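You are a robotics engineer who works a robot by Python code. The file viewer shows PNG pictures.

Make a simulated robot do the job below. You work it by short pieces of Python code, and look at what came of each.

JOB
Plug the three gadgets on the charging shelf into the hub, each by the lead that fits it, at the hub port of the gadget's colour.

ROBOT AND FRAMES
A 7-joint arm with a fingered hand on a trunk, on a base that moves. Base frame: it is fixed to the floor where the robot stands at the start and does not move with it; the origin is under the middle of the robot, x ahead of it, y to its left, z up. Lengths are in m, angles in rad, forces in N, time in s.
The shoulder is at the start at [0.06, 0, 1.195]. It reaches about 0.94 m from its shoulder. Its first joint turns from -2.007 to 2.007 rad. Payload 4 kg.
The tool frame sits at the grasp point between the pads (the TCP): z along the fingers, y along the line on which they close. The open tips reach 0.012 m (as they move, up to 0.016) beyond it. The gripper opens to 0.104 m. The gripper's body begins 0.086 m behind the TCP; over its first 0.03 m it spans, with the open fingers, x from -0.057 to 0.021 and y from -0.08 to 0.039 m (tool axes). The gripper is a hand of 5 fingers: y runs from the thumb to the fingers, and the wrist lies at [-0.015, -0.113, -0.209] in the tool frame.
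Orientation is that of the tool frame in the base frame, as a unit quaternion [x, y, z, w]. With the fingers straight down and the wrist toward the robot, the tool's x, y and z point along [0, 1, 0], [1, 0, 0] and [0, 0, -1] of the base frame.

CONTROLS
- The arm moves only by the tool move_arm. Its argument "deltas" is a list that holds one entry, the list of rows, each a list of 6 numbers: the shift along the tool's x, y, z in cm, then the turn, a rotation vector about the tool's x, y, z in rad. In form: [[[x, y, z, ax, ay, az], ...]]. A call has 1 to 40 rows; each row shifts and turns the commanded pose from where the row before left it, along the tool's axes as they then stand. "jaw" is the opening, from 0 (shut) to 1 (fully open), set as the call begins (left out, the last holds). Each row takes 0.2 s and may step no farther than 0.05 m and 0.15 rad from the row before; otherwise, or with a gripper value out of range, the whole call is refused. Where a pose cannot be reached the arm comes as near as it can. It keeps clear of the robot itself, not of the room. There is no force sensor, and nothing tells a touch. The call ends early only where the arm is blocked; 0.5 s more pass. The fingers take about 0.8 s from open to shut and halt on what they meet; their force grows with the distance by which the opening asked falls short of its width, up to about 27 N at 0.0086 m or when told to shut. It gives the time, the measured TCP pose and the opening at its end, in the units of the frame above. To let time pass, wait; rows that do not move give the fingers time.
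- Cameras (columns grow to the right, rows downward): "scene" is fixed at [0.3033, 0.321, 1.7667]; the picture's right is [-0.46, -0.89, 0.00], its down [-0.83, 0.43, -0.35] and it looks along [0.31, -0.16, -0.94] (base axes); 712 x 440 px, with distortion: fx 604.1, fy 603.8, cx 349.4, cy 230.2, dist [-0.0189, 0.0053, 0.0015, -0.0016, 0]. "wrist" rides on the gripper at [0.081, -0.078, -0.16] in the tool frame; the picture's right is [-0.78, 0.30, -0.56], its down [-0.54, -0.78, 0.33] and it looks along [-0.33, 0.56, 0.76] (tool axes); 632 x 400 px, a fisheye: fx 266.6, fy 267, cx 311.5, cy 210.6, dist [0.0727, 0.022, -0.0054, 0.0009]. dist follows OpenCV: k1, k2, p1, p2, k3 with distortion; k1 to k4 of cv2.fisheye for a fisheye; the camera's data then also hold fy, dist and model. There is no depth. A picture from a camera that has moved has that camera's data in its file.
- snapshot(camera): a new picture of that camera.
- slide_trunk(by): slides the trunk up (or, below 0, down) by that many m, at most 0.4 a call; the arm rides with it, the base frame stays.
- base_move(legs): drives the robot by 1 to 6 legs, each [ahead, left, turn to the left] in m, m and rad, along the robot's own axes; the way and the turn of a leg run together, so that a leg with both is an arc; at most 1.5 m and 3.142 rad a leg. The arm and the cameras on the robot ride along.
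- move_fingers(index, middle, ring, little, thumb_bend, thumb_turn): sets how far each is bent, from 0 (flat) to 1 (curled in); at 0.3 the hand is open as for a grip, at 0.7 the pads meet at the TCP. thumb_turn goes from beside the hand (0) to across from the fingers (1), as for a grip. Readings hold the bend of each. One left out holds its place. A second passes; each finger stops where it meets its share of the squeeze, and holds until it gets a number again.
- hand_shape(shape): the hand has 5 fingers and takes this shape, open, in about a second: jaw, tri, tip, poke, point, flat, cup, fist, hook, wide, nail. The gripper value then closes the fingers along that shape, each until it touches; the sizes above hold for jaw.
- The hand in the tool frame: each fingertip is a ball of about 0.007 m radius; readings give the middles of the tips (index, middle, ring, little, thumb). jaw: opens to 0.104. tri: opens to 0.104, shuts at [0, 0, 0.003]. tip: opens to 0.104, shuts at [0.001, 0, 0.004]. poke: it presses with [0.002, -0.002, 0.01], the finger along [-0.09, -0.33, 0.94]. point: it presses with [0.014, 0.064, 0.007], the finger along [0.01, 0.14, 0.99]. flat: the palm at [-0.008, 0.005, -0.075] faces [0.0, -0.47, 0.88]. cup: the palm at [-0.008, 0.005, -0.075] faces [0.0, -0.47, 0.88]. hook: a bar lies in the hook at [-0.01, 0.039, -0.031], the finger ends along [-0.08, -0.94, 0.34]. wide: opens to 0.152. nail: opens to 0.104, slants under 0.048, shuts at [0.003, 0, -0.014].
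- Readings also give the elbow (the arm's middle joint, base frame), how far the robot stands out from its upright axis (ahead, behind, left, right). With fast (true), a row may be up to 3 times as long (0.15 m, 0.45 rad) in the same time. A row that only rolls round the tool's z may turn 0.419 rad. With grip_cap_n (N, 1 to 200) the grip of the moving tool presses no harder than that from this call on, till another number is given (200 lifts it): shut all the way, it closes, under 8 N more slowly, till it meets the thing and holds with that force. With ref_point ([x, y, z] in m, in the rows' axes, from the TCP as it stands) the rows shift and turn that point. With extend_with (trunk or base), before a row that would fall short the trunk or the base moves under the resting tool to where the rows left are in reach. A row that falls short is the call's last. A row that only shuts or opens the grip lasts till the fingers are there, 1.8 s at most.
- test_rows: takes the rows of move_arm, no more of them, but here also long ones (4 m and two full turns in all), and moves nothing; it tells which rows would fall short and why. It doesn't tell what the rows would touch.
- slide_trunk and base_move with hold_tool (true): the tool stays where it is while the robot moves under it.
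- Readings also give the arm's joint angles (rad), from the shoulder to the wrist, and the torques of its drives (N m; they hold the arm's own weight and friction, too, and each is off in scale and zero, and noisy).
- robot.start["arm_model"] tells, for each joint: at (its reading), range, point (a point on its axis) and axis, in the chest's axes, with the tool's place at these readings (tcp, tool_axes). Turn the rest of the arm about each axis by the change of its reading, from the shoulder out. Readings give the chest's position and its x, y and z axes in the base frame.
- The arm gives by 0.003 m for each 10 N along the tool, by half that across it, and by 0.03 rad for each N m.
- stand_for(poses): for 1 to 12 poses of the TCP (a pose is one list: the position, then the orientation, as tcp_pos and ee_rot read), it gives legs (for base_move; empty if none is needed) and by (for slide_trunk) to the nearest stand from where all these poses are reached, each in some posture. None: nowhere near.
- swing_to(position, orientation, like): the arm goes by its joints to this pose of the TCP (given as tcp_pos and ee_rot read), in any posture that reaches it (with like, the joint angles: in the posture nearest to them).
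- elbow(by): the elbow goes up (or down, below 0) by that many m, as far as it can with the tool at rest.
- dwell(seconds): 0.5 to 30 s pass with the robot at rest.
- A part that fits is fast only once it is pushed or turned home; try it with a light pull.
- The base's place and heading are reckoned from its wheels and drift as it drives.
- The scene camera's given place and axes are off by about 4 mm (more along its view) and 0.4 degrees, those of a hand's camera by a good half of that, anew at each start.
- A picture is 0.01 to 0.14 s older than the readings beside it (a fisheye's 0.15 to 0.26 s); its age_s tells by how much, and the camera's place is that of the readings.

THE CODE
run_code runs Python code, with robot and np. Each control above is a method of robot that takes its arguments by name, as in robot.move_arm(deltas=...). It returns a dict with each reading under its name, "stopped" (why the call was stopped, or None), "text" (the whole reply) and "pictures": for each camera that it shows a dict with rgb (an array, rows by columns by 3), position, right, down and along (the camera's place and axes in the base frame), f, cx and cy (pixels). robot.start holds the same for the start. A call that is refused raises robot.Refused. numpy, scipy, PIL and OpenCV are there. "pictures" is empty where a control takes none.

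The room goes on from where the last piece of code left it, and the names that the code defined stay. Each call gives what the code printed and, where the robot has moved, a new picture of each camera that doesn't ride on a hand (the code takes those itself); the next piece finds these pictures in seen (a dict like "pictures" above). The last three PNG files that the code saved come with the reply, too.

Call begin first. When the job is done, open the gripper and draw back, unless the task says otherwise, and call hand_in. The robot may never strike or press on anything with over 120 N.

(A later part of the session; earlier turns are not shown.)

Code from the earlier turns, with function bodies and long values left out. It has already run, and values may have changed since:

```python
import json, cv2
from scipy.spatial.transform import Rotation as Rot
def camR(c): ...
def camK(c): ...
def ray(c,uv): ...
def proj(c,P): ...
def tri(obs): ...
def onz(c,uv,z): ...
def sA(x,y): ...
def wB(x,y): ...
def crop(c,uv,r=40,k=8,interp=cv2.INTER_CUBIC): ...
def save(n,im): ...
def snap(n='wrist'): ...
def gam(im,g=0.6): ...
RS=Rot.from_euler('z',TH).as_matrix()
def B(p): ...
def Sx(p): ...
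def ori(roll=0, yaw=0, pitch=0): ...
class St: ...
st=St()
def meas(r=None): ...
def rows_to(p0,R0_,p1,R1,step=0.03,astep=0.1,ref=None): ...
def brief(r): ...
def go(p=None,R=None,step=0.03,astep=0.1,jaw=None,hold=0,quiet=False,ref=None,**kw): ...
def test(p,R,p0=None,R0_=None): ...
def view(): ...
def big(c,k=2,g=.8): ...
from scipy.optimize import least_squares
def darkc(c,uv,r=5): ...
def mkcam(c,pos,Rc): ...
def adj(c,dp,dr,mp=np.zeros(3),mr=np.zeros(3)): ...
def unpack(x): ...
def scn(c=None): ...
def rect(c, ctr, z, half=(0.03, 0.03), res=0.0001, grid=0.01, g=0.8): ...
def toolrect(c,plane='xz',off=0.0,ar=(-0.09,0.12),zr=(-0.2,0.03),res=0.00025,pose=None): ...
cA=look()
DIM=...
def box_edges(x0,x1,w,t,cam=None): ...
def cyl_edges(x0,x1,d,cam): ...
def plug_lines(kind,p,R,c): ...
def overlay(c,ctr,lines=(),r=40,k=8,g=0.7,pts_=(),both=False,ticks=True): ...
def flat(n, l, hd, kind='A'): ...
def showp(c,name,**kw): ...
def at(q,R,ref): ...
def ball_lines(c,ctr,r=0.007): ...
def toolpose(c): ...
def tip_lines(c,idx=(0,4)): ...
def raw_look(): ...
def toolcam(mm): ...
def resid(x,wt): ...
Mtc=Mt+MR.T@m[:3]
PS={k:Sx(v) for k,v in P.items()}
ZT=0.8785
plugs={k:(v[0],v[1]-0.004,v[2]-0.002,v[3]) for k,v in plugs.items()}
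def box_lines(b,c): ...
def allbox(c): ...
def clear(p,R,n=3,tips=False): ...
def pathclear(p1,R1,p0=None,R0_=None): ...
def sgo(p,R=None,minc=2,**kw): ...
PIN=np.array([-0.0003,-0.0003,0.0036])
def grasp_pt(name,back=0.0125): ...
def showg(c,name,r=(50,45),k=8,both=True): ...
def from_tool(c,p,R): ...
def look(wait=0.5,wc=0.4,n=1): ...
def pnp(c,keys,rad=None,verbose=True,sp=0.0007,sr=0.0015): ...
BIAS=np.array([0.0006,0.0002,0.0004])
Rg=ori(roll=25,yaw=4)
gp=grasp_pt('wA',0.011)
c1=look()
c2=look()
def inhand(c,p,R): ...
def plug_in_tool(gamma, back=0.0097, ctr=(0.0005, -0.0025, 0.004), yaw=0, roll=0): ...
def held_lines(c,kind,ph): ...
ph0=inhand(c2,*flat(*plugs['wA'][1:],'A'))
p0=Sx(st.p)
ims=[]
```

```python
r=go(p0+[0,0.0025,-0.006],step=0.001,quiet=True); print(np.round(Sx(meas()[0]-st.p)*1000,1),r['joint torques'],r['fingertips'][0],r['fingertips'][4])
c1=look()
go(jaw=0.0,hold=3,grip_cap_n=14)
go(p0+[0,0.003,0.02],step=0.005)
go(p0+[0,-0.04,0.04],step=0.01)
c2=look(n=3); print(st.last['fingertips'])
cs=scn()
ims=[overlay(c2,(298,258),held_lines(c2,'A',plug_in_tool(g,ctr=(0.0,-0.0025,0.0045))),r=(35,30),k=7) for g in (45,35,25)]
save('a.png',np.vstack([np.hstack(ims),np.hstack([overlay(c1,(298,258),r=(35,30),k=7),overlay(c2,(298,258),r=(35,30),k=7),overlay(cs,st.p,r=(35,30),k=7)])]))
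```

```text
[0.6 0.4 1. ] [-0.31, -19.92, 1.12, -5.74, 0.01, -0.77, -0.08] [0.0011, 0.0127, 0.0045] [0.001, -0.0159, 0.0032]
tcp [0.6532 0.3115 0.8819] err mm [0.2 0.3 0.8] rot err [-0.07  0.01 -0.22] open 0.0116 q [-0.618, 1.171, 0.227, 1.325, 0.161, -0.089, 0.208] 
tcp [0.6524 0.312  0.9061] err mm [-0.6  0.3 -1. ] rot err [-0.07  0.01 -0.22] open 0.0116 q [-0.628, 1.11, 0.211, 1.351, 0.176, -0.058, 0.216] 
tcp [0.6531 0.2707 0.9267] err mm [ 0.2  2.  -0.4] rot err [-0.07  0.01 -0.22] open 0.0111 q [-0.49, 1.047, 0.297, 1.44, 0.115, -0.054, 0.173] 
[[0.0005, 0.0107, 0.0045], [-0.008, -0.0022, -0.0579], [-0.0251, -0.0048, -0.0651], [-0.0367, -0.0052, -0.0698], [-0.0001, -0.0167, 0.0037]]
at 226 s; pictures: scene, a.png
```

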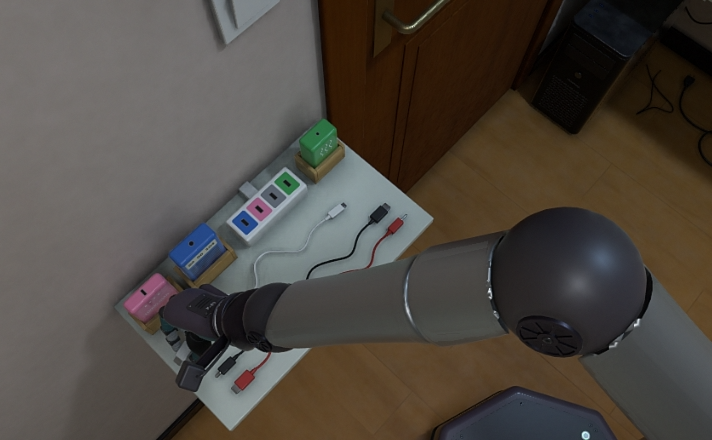

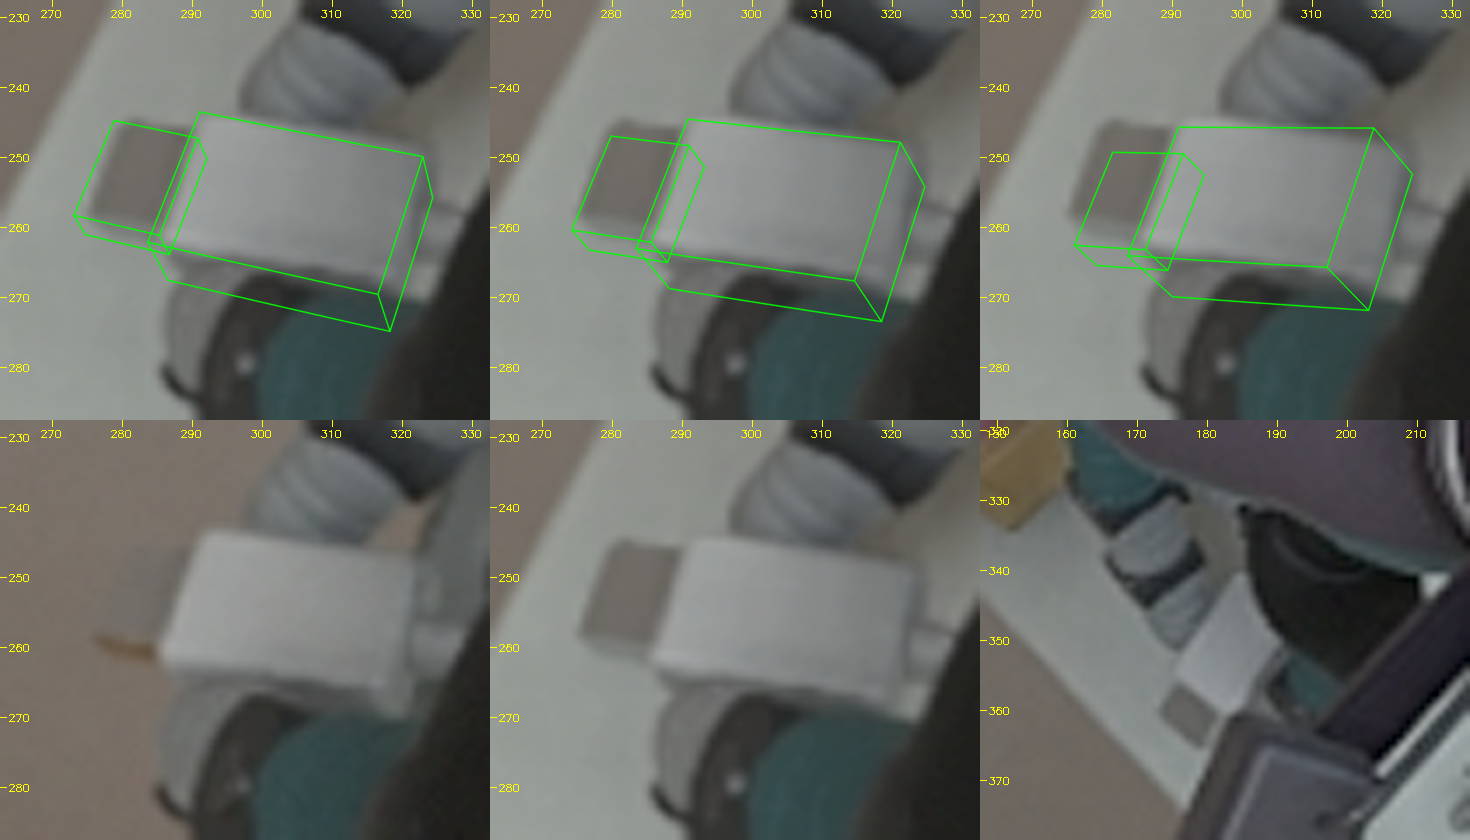

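```python
from scipy.ndimage import map_coordinates,gaussian_filter
RHO=0.0011
def edge_samples(kind,p,R,c,tipcut=0.002):
    """list of (name, fn-free) samples: model point (plug frame), tangent (plug frame), outward radius, silhouette flag"""
    D=DIM[kind]; cam=R.T@(c['position']-p); out=[]
    def box(tag,x0,x1,w,t,rho,skip=(),xr=None):
        lo=np.array([x0,-w/2,-t/2]);hi=np.array([x1,w/2,t/2]); nm='xyz'
        for a in range(3):
            b,d=[i for i in range(3) if i!=a]
            for sb in(-1,1):
                for sd in(-1,1):
                    e=np.zeros(3); e[b]=hi[b] if sb>0 else lo[b]; e[d]=hi[d] if sd>0 else lo[d]
                    vb=sb*(cam[b]-e[b])>0; vd=sd*(cam[d]-e[d])>0
                    if not(vb or vd): continue
                    name=tag+':'+nm[b]+'+-'[sb<0]+nm[d]+'+-'[sd<0]
                    if any(s_ in name for s_ in skip): continue
                    s0,s1=(lo[a]+rho+0.0008,hi[a]-rho-0.0008) if not(a==0 and xr) else xr
                    if s1<=s0: s0=s1=(lo[a]+hi[a])/2
                    for s_ in np.linspace(s0,s1,max(1,int((s1-s0)/0.0012)+1)):
                        q=e.copy(); q[a]=s_; q[b]-=sb*rho; q[d]-=sd*rho; T=np.eye(3)[a]
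                        diag=np.zeros(3); diag[b]=sb; diag[d]=sd; diag/=np.sqrt(2)
                        if vb and vd: nrm=diag
                        else:
                            nrm=np.cross(T,q-cam); nrm/=np.linalg.norm(nrm); nrm*=np.sign(nrm@diag)
                        out.append((name,q+rho*nrm,T,not(vb and vd)))
    box('body',-D['L'],0,D['W'],D['T'],RHO); t=D['tip']
    if t[0]=='box':
        n0=len(out); box('tip',0,t[1],t[2],t[3],0.0005,skip=('x-','x+'),xr=(0.001,t[1]-tipcut))
        ch=D.get('ch',0.0007); box('end',0,t[1],t[2]-2*ch,t[3]-2*ch,0.0001,skip=('x-','y+z','y-z'))
    else:
        a=np.arctan2(cam[2],cam[1])
        for s_ in(1,-1):
            for x in np.arange(0.001,t[1]-tipcut,0.001): out.append(('tip:s'+'+-'[s_<0],np.array([x,t[2]/2*np.cos(a+s_*np.pi/2),t[2]/2*np.sin(a+s_*np.pi/2)]),np.array([1.,0,0]),True))
        re=t[2]/2-D.get('ch',0.0007)
        for da in(-0.6,0,0.6):
            aa=a+da+(0 if cam[0]<t[1] else np.pi); out.append(('end:c',np.array([t[1],re*np.cos(aa),re*np.sin(aa)]),np.array([0,-np.sin(aa),np.cos(aa)]),True))
    # drop tip samples hidden by the body
    lo=np.array([-D['L'],-D['W']/2,-D['T']/2])-0.0005;hi=np.array([0,D['W']/2,D['T']/2])+0.0005; keep=[]
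    for o in out:
        if not o[0].startswith('body'):
            d=cam-o[1]; t0=(lo-o[1])/d;t1=(hi-o[1])/d
            if np.max(np.minimum(t0,t1))<np.min(np.maximum(t0,t1)) and np.min(np.maximum(t0,t1))>0: continue
        keep.append(o)
    return keep
def thumb_mask(c,W):
    # True where a world point is hidden by the thumb (capsule model)
    tp,tR=toolpose(c); t=c['tips'][4]; caps=[(t,t+np.array([0,-0.0135,-0.017]),0.0088),(t+np.array([0,-0.0135,-0.017]),np.array([0.003,-0.041,-0.05]),0.0105),(np.array([0.003,-0.038,-0.05]),np.array([0.005,-0.03,-0.075]),0.0175)]
    q=(W-tp)@tR; hid=np.zeros(len(q),bool)
    for a,b,r in caps:
        for s_ in np.linspace(0,1,8):
            ctr=a+(b-a)*s_; d=q-Mtc; L=np.linalg.norm(d,axis=1); d=d/L[:,None]; v=ctr-Mtc; al=d@v
            hid|=(np.linalg.norm(v-al[:,None]*d,axis=1)<r)&(al<L+0.003)
    return hid
def find_edges(kind,p,R,c,rng=2.0,use=None,mask=None,ming=2.5):
    S=edge_samples(kind,p,R,c)
    if use: S=[o for o in S if use(o[0])]
    Q=np.array([o[1] for o in S]);T=np.array([o[2] for o in S]); W=p+Q@R.T
    uv=proj(c,W); tg=proj(c,W+1e-4*T@R.T)-uv; tg/=np.linalg.norm(tg,axis=1)[:,None]; N=np.stack([-tg[:,1],tg[:,0]],1)
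    ok=np.ones(len(S),bool) if mask is None else ~mask(c,W)
    ss=np.arange(-rng-.5,rng+.51,0.1); im=c['rgb'].astype(float); x0,y0=np.maximum(uv.min(0).astype(int)-12,0); x1,y1=uv.max(0).astype(int)+13; sub=im[y0:y1,x0:x1]
    pr=0
    for dt in(-0.7,0,0.7):
        X=uv[:,None,:]+ss[None,:,None]*N[:,None,:]+dt*tg[:,None,:]
        pr=pr+np.stack([map_coordinates(sub[...,k],[X[...,1]-y0,X[...,0]-x0],order=3,mode='nearest') for k in range(3)],-1)/3
    g=np.linalg.norm(pr[:,10:]-pr[:,:-10],axis=-1)/np.sqrt(3); sm=ss[5:-5]; res=[]
    for i in np.where(ok)[0]:
        gi=g[i]; pk=[j for j in range(1,len(gi)-1) if gi[j]>=gi[j-1] and gi[j]>gi[j+1] and gi[j]>ming]
        if not pk: continue
        j=max(pk,key=lambda j:gi[j]*np.exp(-0.5*(sm[j]/rng)**2))
        res.append((S[i][0],Q[i],uv[i]+sm[j]*N[i],N[i],min(1,gi[j]/10)*(1 if S[i][3] else 0.6)))
    return res
def fit_plug(kind,p,R,cams,sig_p=(0.001,)*3,sig_r=(3,10,3),back=0.01,use=None,masks=None,rngs=(2.5,2,1.5,1.2),verbose=True,tf=None,pix=0.5):
    """p,R: start pose (frame given by tf per camera, default world). sigmas in the plug's axes."""
    tf=tf or [(np.zeros(3),np.eye(3))]*len(cams); masks=masks or [None]*len(cams); ctr=p-back*R[:,0]; x=np.zeros(6)
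    def pose(x):
        Rn=R@Rot.from_rotvec(x[3:]).as_matrix(); return ctr+R@x[:3]+back*Rn[:,0],Rn
    for rng in rngs:
        pp,RR=pose(x); E=[find_edges(kind,t[0]+t[1]@pp,t[1]@RR,c,rng,use,mk) for c,t,mk in zip(cams,tf,masks)]
        def f(x):
            pp,RR=pose(x); o=[]
            for c,t,e in zip(cams,tf,E):
                if len(e)<2: continue
                uv=proj(c,t[0]+(pp+np.array([a[1] for a in e])@RR.T)@t[1].T)
                o.append(((uv-np.array([a[2] for a in e]))*np.array([a[3] for a in e])).sum(1)*np.array([a[4] for a in e])/pix)
            o=np.concatenate(o); o=np.sign(o)*np.sqrt(np.log1p(o*o))
            return np.concatenate([o*0.7,x[:3]/sig_p,x[3:]/np.radians(sig_r)])
        s_=least_squares(f,x,x_scale=[.001]*3+[.05]*3); x=s_.x
    C=np.linalg.inv(s_.jac.T@s_.jac)
    if verbose: print('fit shift mm',np.round(x[:3]*1000,2),'rot deg',np.round(np.degrees(x[3:]),1),'sd',np.round(np.sqrt(np.diag(C))*[1000,1000,1000,57.3,57.3,57.3],2),'n',[len(e) for e in E],'cost',round(2*s_.cost,1))
    return pose(x),E
def draw_fit(c,kind,p,R,E,r=(35,30),k=8,extra=()):
    ctr=p-0.008*R[:,0]; im=overlay(c,ctr,plug_lines(kind,p,R,c)+list(extra),r=r,k=k); _,(x0,y0,k)=crop(c,proj(c,ctr),r,k)
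    for e in E: cv2.circle(im,tuple(np.round((e[2]-[x0,y0]+.5)*k-.5).astype(int).tolist()),2,(255,0,0),-1)
    return im
def describe(ph,back=0.0097):
    p,R=ph; a=R[:,0]; print('gamma %.1f  lean y %.1f  width axis'%(np.degrees(np.arctan2(a[0],a[2])),np.degrees(np.arcsin(a[1]))),R[:,1],'pinch',np.round((p-back*a)*1000,1))
cA2=adj(adj(cA,np.zeros(3),np.zeros(3)),np.zeros(3),np.zeros(3)); cA2=from_tool(cA,cA['cmd'][0]-B(BIAS),cA['cmd'][1])
(pp,RR),E=fit_plug('A',*flat(0.5695,0.2518,90),[cA2],sig_p=(.001,.001,.0005),sig_r=(1,1,2),rngs=(4,3,2,2))
i1=draw_fit(cA2,'A',pp,RR,E[0],r=(50,45),k=7)
ph,E=fit_plug('A',*plug_in_tool(40,ctr=(0.0,-0.0025,0.0045)),[c2],tf=[toolpose(c2)],masks=[thumb_mask]); describe(ph)
tp,tR=toolpose(c2); i2=draw_fit(c2,'A',tp+tR@ph[0],tR@ph[1],E[0],r=(35,30),k=10)
i2=cv2.copyMakeBorder(i2,0,30,0,0,0)
save('a.png',np.hstack([i1,i2])); save('b.png',overlay(cA2,pp+0.004*RR[:,0],r=26,k=18))
```

```text
fit shift mm [ 0.09 -0.82  0.69] rot deg [ 0.5  1.  -1.7] sd [0.19 0.09 0.44 0.85 0.85 0.35] n [135] cost 67.4
fit shift mm [-0.82 -0.83  0.47] rot deg [-1.2 -4.8  1.4] sd [0.38 0.39 0.73 1.89 1.45 0.86] n [76] cost 12.3
gamma 44.8  lean y -1.5  width axis [-0.0322 -0.9995 -0.0045] pinch [-0.1 -1.7  3.5]
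at 226 s; pictures: a.png, b.png
```

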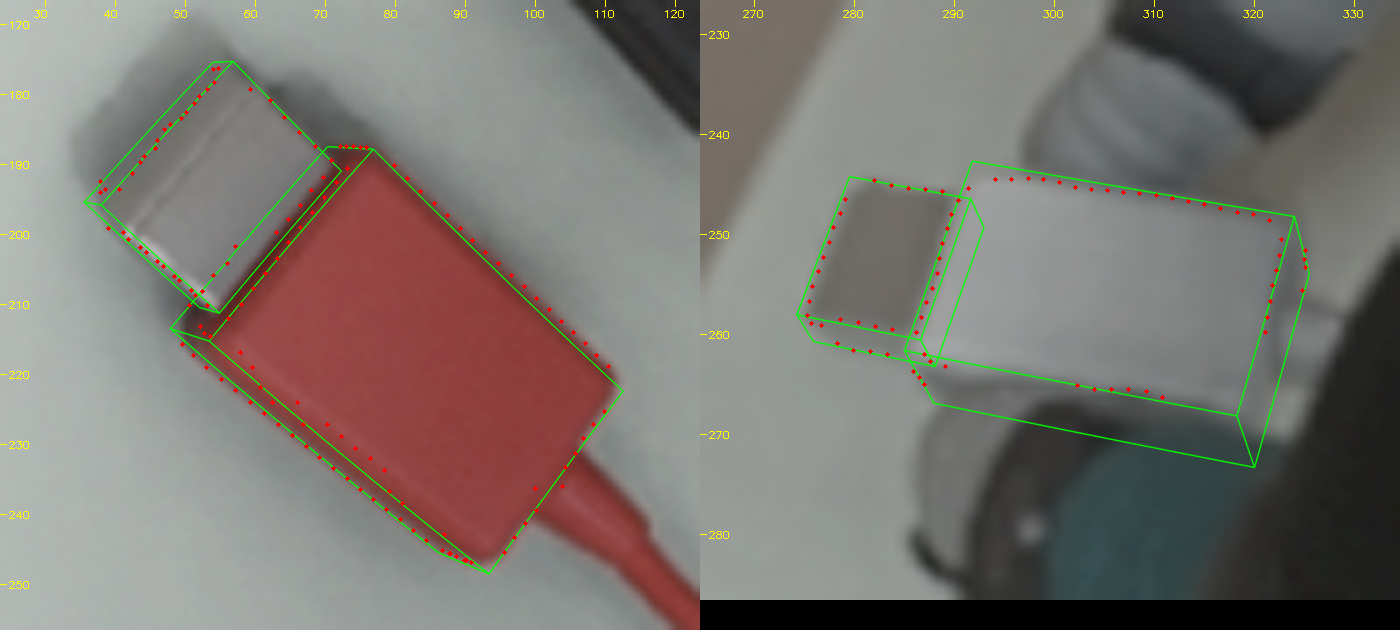

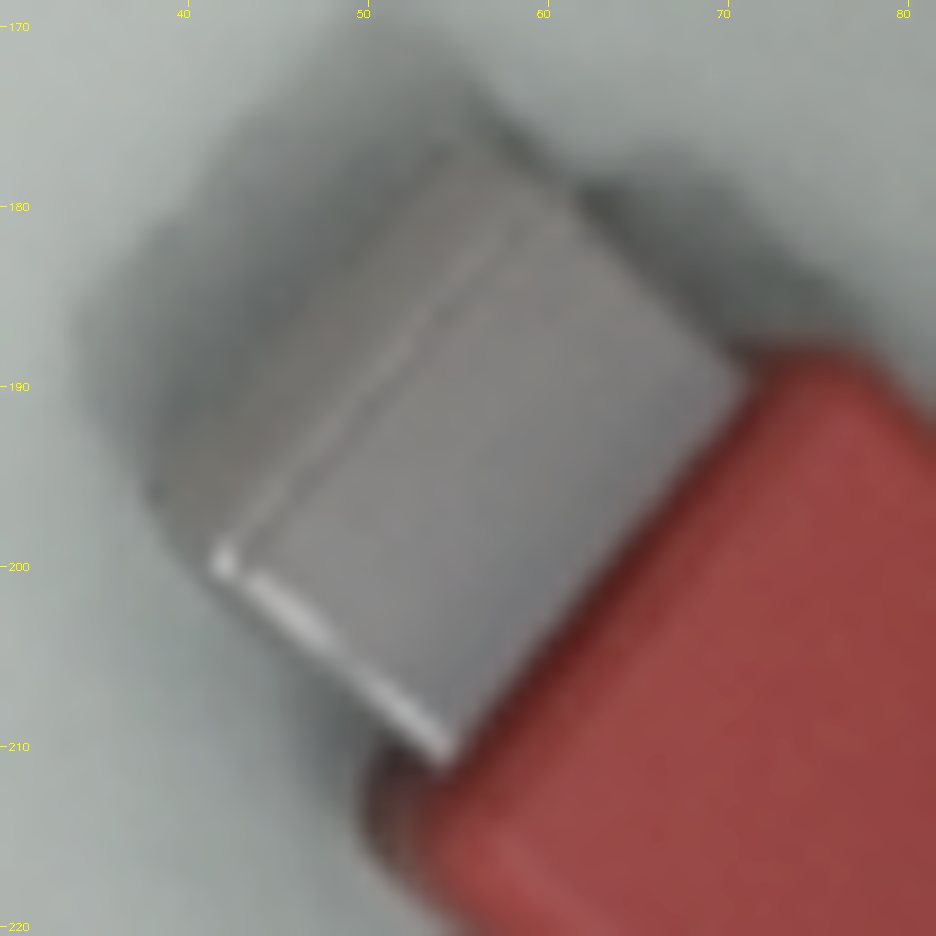

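```python
DIM['A']['ch']=0.001
PH=np.array([0.0,-0.0022,0.004])
for b in (45,35,30,25): 
    R=ori(roll=-b); print(b,clear(at(PS['hp']+[0,0,0.0097],R,PH),R,3))
Rq=ori(roll=15,yaw=4); e=np.array([0.651,0.3014+0.011,ZT])+BIAS
go(at(e+[0,0,0.02],Rq,PH),Rq,step=0.01)
go(at(e+[0,0,0.002],Rq,PH),Rq,step=0.005)
go(jaw=0.0,hold=3,grip_cap_n=4)
def track(c,ph,kind='A',back=0.0097,**kw):
    ph,E=fit_plug(kind,*ph,[c],tf=[toolpose(c)],masks=[thumb_mask],back=back,**kw); describe(ph,back)
    tp,tR=toolpose(c); return ph,draw_fit(c,kind,tp+tR@ph[0],tR@ph[1],E[0],r=(32,28),k=7)
ims=[]
for dz,g in [(-0.002,40),(-0.0045,35),(-0.0065,30)]:
    r=go(at(e+[0,0,dz],Rq,PH),Rq,step=0.001,quiet=True); print(np.round(Sx(meas()[0]-st.p)*1000,1),r['joint torques'],r['fingertips'][0],r['fingertips'][4])
    c=look(); ph,im=track(c,plug_in_tool(g,ctr=PH)); ims.append(im)
save('a.png',np.hstack(ims))
```

```text
45 [(-9.5, 'palm1', 'blue'), (0.6, 'tbase', 'blue'), (9.7, 'idip', 'hub')]
35 [(4.3, 'palm1', 'blue'), (9.1, 'tbase', 'blue'), (11.1, 'idip', 'hub')]
30 [(11.5, 'ipip', 'wall'), (11.7, 'idip', 'hub'), (12.5, 'palm1', 'blue')]
25 [(11.5, 'ipip', 'wall'), (12.3, 'idip', 'hub'), (15.5, 'iprox', 'wall')]
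tcp [0.6543 0.311  0.9025] err mm [ 0.4 -0.7 -0.3] rot err [ 0.1   0.08 -0.15] open 0.0112 q [-0.88, 1.1, -0.106, 1.304, 0.255, 0.052, 0.302] 
tcp [0.6537 0.3127 0.8856] err mm [-0.2  1.   0.8] rot err [ 0.1   0.08 -0.15] open 0.0112 q [-0.876, 1.14, -0.099, 1.283, 0.255, 0.031, 0.3] 
tcp [0.6536 0.3125 0.8854] err mm [-0.2  0.8  0.6] rot err [ 0.1   0.08 -0.15] open 0.0128 q [-0.876, 1.141, -0.099, 1.285, 0.255, 0.031, 0.3] 
[-0.3 -0.8  1.3] [0.78, -21.25, -1.06, -5.44, -0.16, -0.82, -0.16] [0.001, 0.0123, 0.0037] [-0.0008, -0.0155, 0.0038]
fit shift mm [-0.56 -0.75  0.36] rot deg [ 0.5 -4.1  1. ] sd [0.39 0.39 0.74 1.75 2.5  1.29] n [66] cost 7.6
gamma 44.1  lean y -1.0  width axis [-0.005  -0.9998 -0.0189] pinch [-0.1 -1.4  3.3]
[ 1.1 -0.2  1.8] [0.59, -20.18, -1.52, -5.5, -0.04, -0.74, -0.11] [0.001, 0.0123, 0.0037] [0.0001, -0.0155, 0.0028]
fit shift mm [-0.09 -0.86  0.28] rot deg [ 0.5 -2.9  1.4] sd [0.46 0.41 0.73 1.72 1.85 1.12] n [66] cost 7.3
gamma 37.9  lean y -1.4  width axis [-0.008  -0.9996 -0.0253] pinch [ 0.2 -1.3  3.8]
[-0.1 -0.4  0.9] [1.13, -19.85, -1.41, -5.5, -0.14, -0.68, -0.16] [0.001, 0.0123, 0.0037] [0.0001, -0.0155, 0.0028]
fit shift mm [-0.11 -0.9   0.73] rot deg [ 1.  -0.8  1.7] sd [0.53 0.42 0.71 1.57 1.28 0.97] n [69] cost 8.0
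gamma 30.8  lean y -1.7  width axis [ 0.0003 -0.9994 -0.0339] pinch [ 0.6 -1.3  3.5]
at 236 s; pictures: scene, a.png
```

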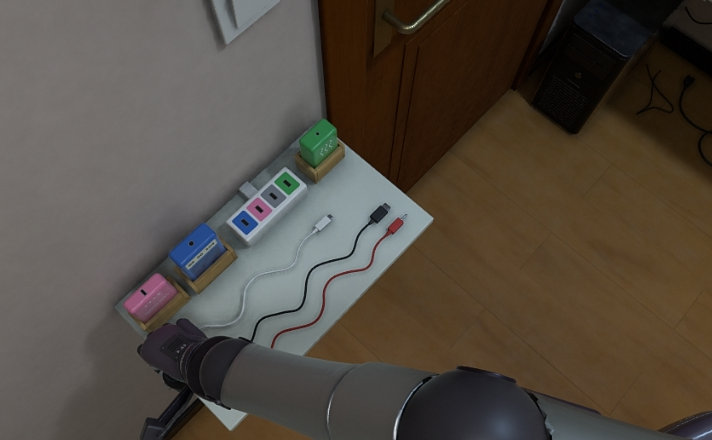

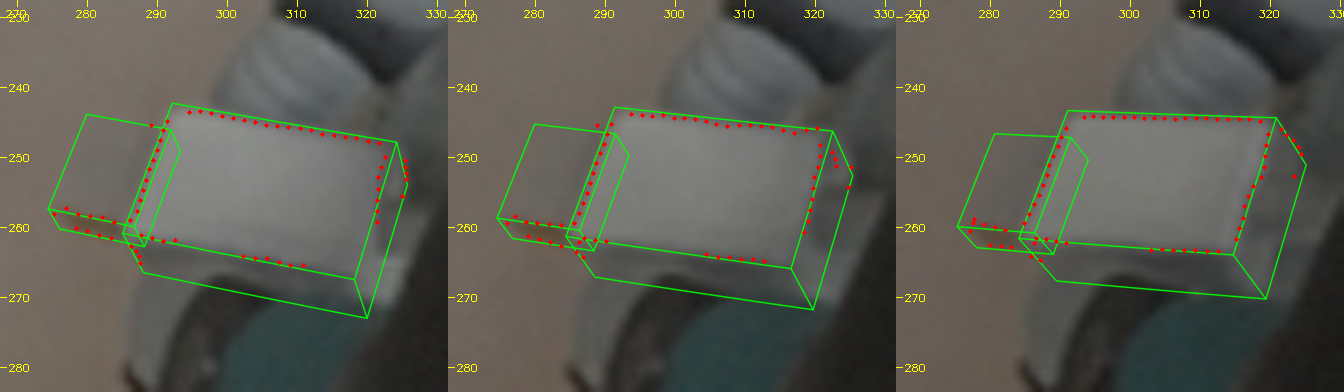

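```python
go(jaw=0.0,hold=3,grip_cap_n=15)
go(at(e+[0,0.002,0.02],Rq,PH),Rq,step=0.005)
sgo([0.65,0.28,0.98],ori(roll=0),step=0.015)
c1=look(); s1=scn(); ph,im=track(c1,ph)
sgo([0.65,0.22,1.03],ori(roll=-20),step=0.015)
c2=look(); ph,im2=track(c2,ph)
save('a.png',np.hstack([im,im2])); save('b.png',big(c2)); save('c.png',overlay(s1,(275,270),r=(175,170),k=2,g=.8,ticks=False))
```

```text
tcp [0.6541 0.3112 0.8768] err mm [ 0.3 -0.5  0.5] rot err [ 0.01  0.01 -0.16] open 0.0112 q [-0.874, 1.161, -0.098, 1.272, 0.255, 0.021, 0.3] 
tcp [0.6541 0.3136 0.9034] err mm [ 0.3 -0.1  0.6] rot err [ 0.01  0.01 -0.16] open 0.0111 q [-0.888, 1.105, -0.113, 1.297, 0.258, 0.056, 0.305] 
tcp [0.6503 0.2798 0.9815] err mm [ 0.3 -0.2  1.5] rot err [-0.07  0.09  0.02] open 0.0111 q [-1.196, 1.012, -0.555, 1.307, 0.225, 0.363, 0.483] 
fit shift mm [-0.18  0.53 -0.01] rot deg [-1.5 -2.6 -0.7] sd [0.51 0.44 0.71 1.75 1.08 0.83] n [77] cost 7.8
gamma 33.4  lean y -0.9  width axis [-0.0151 -0.9998 -0.0096] pinch [ 0.5 -1.8  3.4]
tcp [0.6493 0.2204 1.0299] err mm [-0.7  0.4 -0.1] rot err [ 0.08  0.35 -0.26] open 0.0111 q [-1.319, 1.025, -0.78, 1.272, 0.051, 0.607, 0.494] 
fit shift mm [-0.07  0.13  0.26] rot deg [-1.4 -1.  -0.3] sd [0.45 0.41 0.73 1.9  1.34 0.87] n [74] cost 9.8
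gamma 34.4  lean y -0.7  width axis [-0.0328 -0.9994  0.0086] pinch [ 0.7 -2.   3.2]
at 245 s; pictures: scene, a.png, b.png, c.png
```

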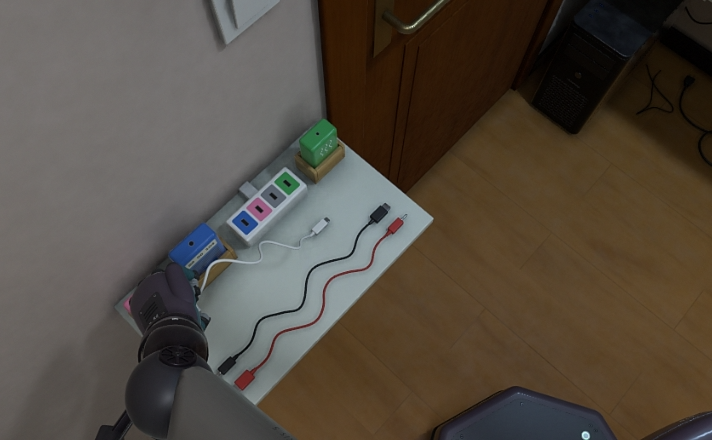

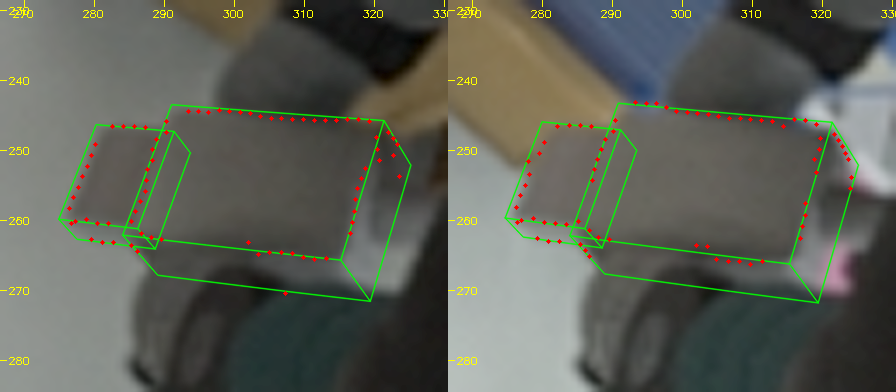

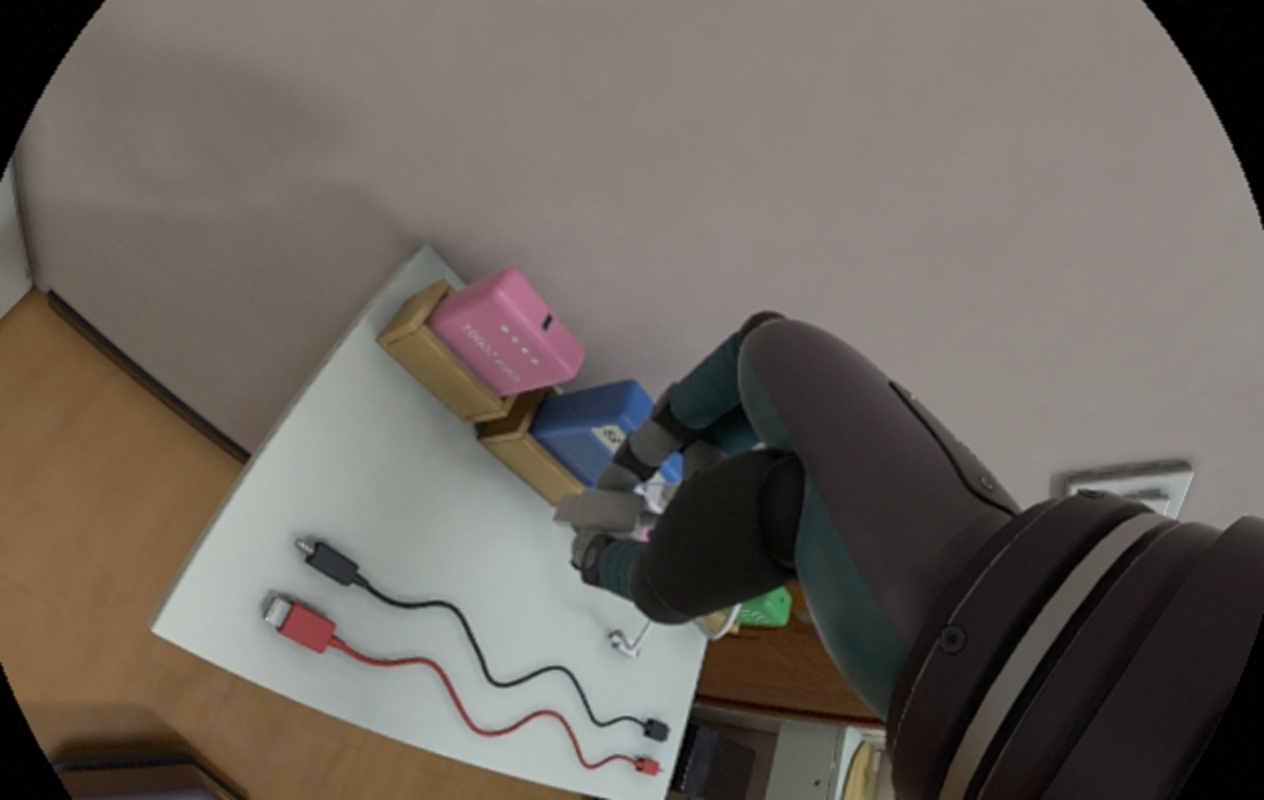

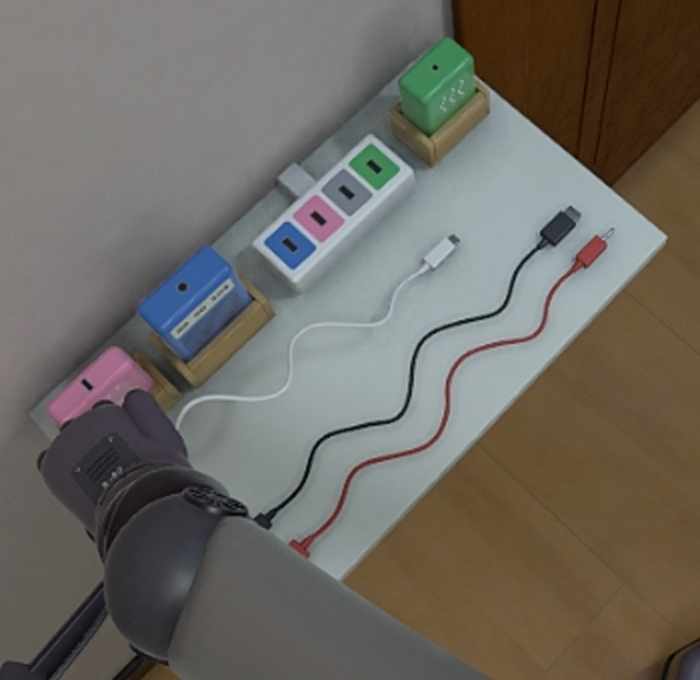

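```python
def sceneview(c=None,k=2): return overlay(c or scn(),(275,255),r=(190,180),k=k,g=.8,ticks=False)
ims=[]
sgo([0.67,0.15,1.05],ori(roll=-30),step=0.015); ims.append(sceneview())
sgo([0.70,0.08,1.04],ori(roll=-33),step=0.015); ims.append(sceneview())
c2=look(); ph,im2=track(c2,ph)
save('a.png',np.hstack(ims)); save('b.png',big(c2))
```

```text
tcp [0.6696 0.1486 1.0505] err mm [-0.4 -1.4  0.5] rot err [-0.11 -0.12 -0.2 ] open 0.0111 q [-1.279, 1.035, -0.846, 1.278, -0.04, 0.627, 0.421] 
tcp [0.699  0.0792 1.0402] err mm [-1.  -0.8  0.2] rot err [ 0.15  0.24 -0.26] open 0.0111 q [-1.145, 1.061, -0.826, 1.265, -0.059, 0.552, 0.339] 
fit shift mm [-0.09  0.19  0.36] rot deg [ 0.6 -0.9  1.3] sd [0.45 0.39 0.74 2.05 1.49 1.  ] n [73] cost 11.3
gamma 35.2  lean y -2.0  width axis [-0.0371 -0.9992 -0.0171] pinch [ 0.9 -2.2  2.9]
at 249 s; pictures: scene, a.png, b.png
```

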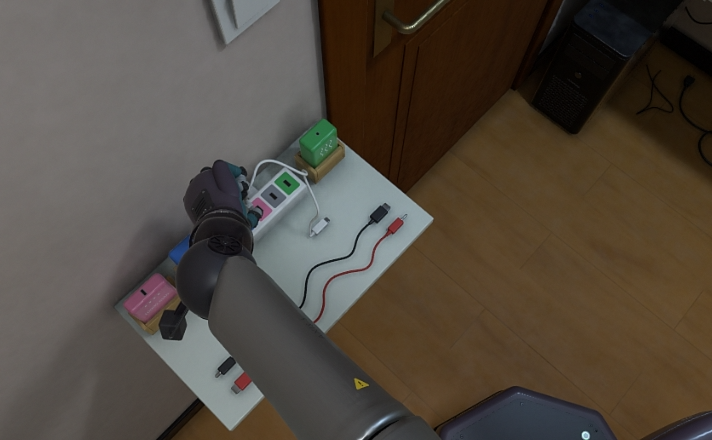

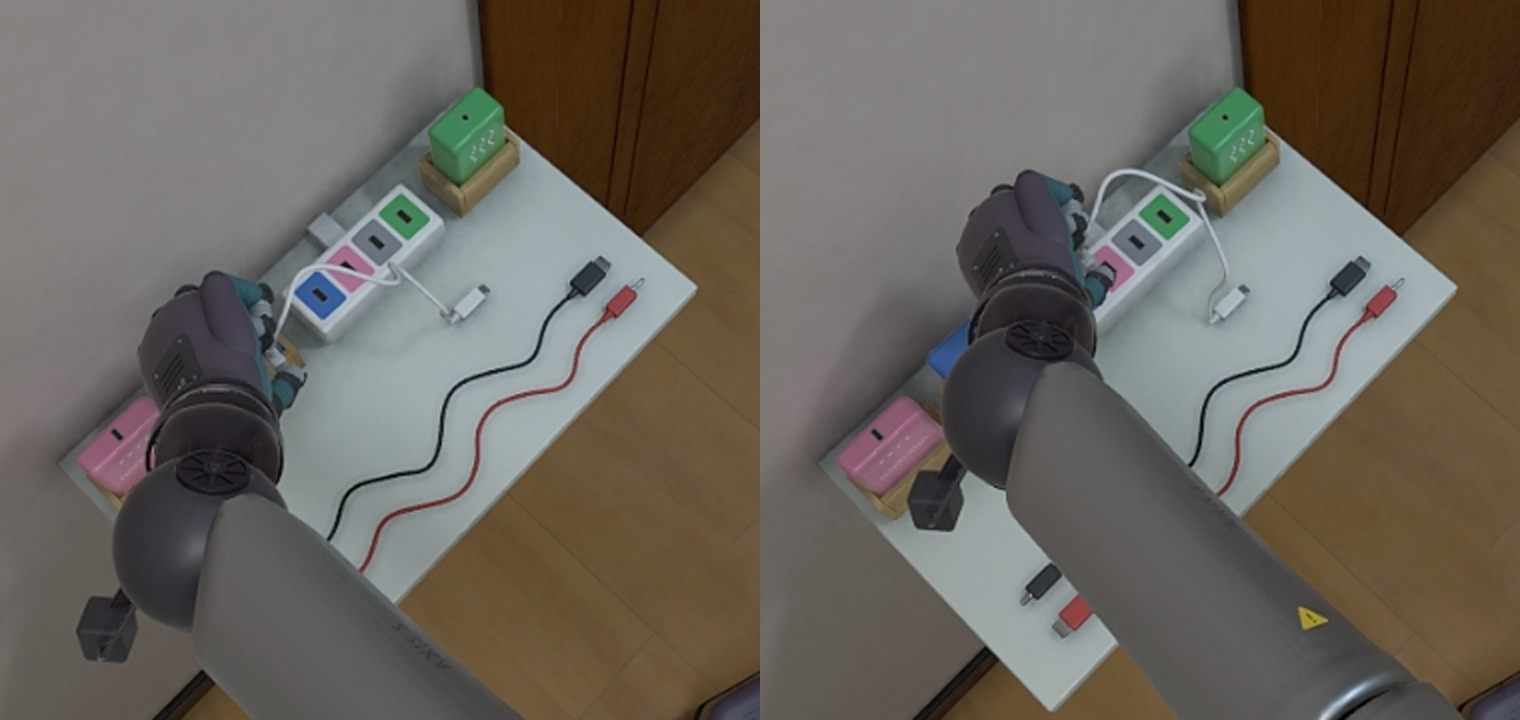

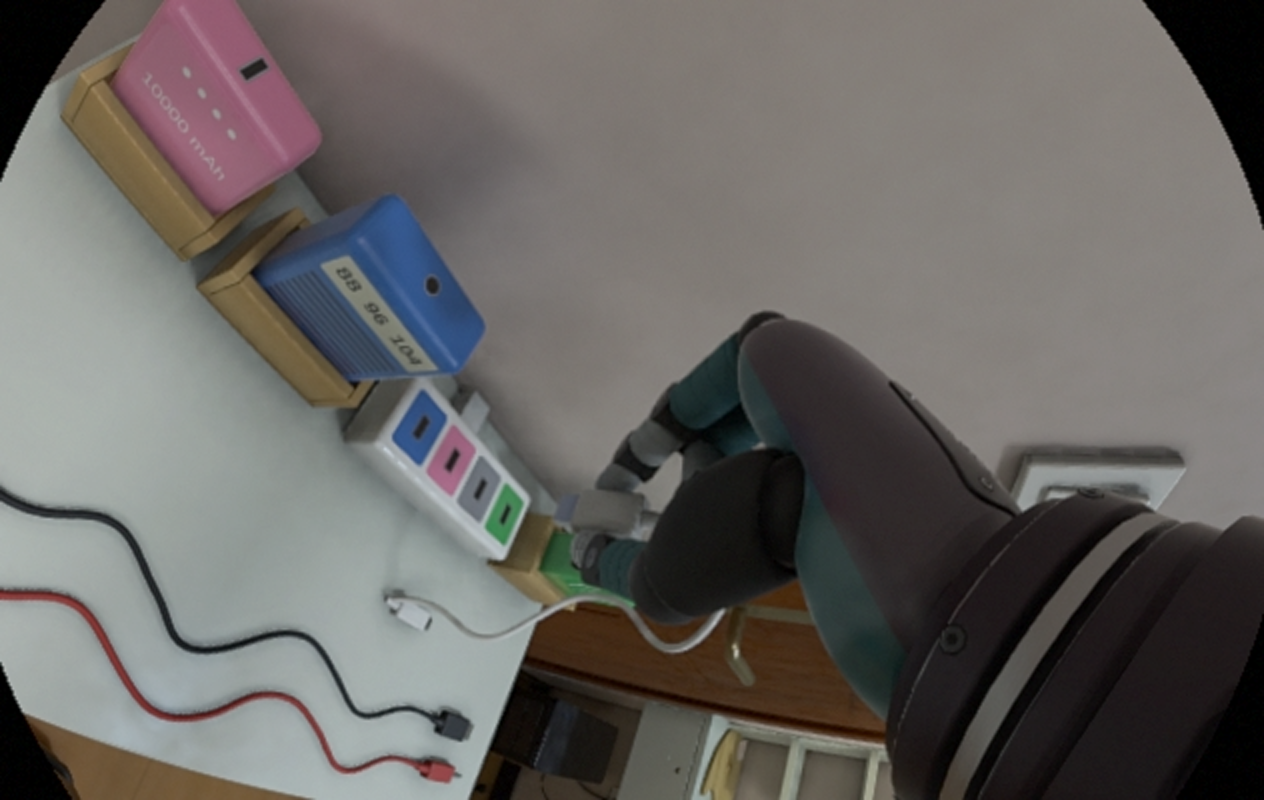

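```python
def tiplen(kind): return DIM[kind]['tip'][1]
def target(port,ph,kind,h,off=(0,0),tilt=(0,0,0),wsign=None):
    # tool pose (shelf pos, base R) that puts the plug upright with its end h above the port
    w=np.array([-1.,0,0]); a=np.array([0,0,-1.])
    if ph[1][1,1]>0: w=-w
    Rw=RS@Rot.from_rotvec(np.radians(tilt)).as_matrix()@np.stack([a,w,np.cross(a,w)],1)
    Rt=Rw@ph[1].T; end=ph[0]+tiplen(kind)*ph[1][:,0]
    return PS[port]+[off[0],off[1],h]-RS.T@Rt@end,Rt
def state(c,ph,kind,port):
    tp,tR=toolpose(c); R=RS.T@tR@ph[1]; end=Sx(tp+tR@(ph[0]+tiplen(kind)*ph[1][:,0]))-PS[port]
    print('end rel port mm',np.round(end*1000,2),'axis tilt n,l deg',np.round(np.degrees(R[:2,0]),1),'twist',round(float(np.degrees(np.arctan(R[1,1]/R[0,1]))),1)); return end
def port_lines(k):
    p=PS[k]
    if k[0]=='h' or k=='pport':
        a,b=(0.0065,0.00275) if k[0]=='h' else (0.00465,0.0017); q=np.array([[a,b,0],[a,-b,0],[-a,-b,0],[-a,b,0],[a,b,0]])
    else:
        th=np.linspace(0,2*np.pi,25); q=(0.00315 if k=='bport' else 0.00215)*np.stack([np.cos(th),np.sin(th),0*th],1)
    return [((p+q)@RS.T,(0,255,255))]
sgo([0.675,0.06,0.985],ori(roll=-34),step=0.015); s1=sceneview()
p,R=target('hp',ph,'A',0.015); print(p,clear(p,R))
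sgo(p+BIAS+[-0.02,0,0.01],R,step=0.015)
sgo(p+BIAS,R,step=0.01)
c=look(n=2); ph,im=track(c,ph); state(c,ph,'A','hp')
save('a.png',np.hstack([s1,sceneview()])); save('b.png',overlay(c,(285,255),held_lines(c,'A',ph)+sum([port_lines(k) for k in ['hb','hp','hgr','hg']],[]),r=(70,55),k=9))
```

```text
tcp [0.6748 0.0592 0.9857] err mm [-0.2 -0.8  0.7] rot err [-0.01 -0.01 -0.3 ] open 0.0111 q [-1.189, 1.134, -0.852, 1.398, -0.061, 0.403, 0.412] 
[0.7364 0.0489 0.9493] [(12.0, 'ipip', 'wall'), (16.2, 'iprox', 'wall'), (17.4, 'mmcp', 'wall')]
tcp [0.7165 0.0476 0.9595] err mm [-0.5 -1.5 -0.2] rot err [ 0.01  0.06 -0.25] open 0.0111 q [-1.108, 1.265, -0.86, 1.227, -0.049, 0.431, 0.459] 
tcp [0.7359 0.049  0.9488] err mm [-1.1 -0.1 -0.9] rot err [ 0.01  0.06 -0.25] open 0.0111 q [-1.056, 1.312, -0.846, 1.126, -0.044, 0.464, 0.456] 
fit shift mm [-0.18 -0.02  0.07] rot deg [ 0.2  2.2 -1.1] sd [0.43 0.41 0.75 1.91 1.27 0.87] n [69] cost 8.7
gamma 33.1  lean y -0.9  width axis [-0.0238 -0.9997 -0.0027] pinch [ 0.8 -2.1  2.7]
end rel port mm [ 0.45 -0.75 15.2 ] axis tilt n,l deg [ 1.  -2.2] twist -0.3
at 254 s; pictures: scene, a.png, b.png
```

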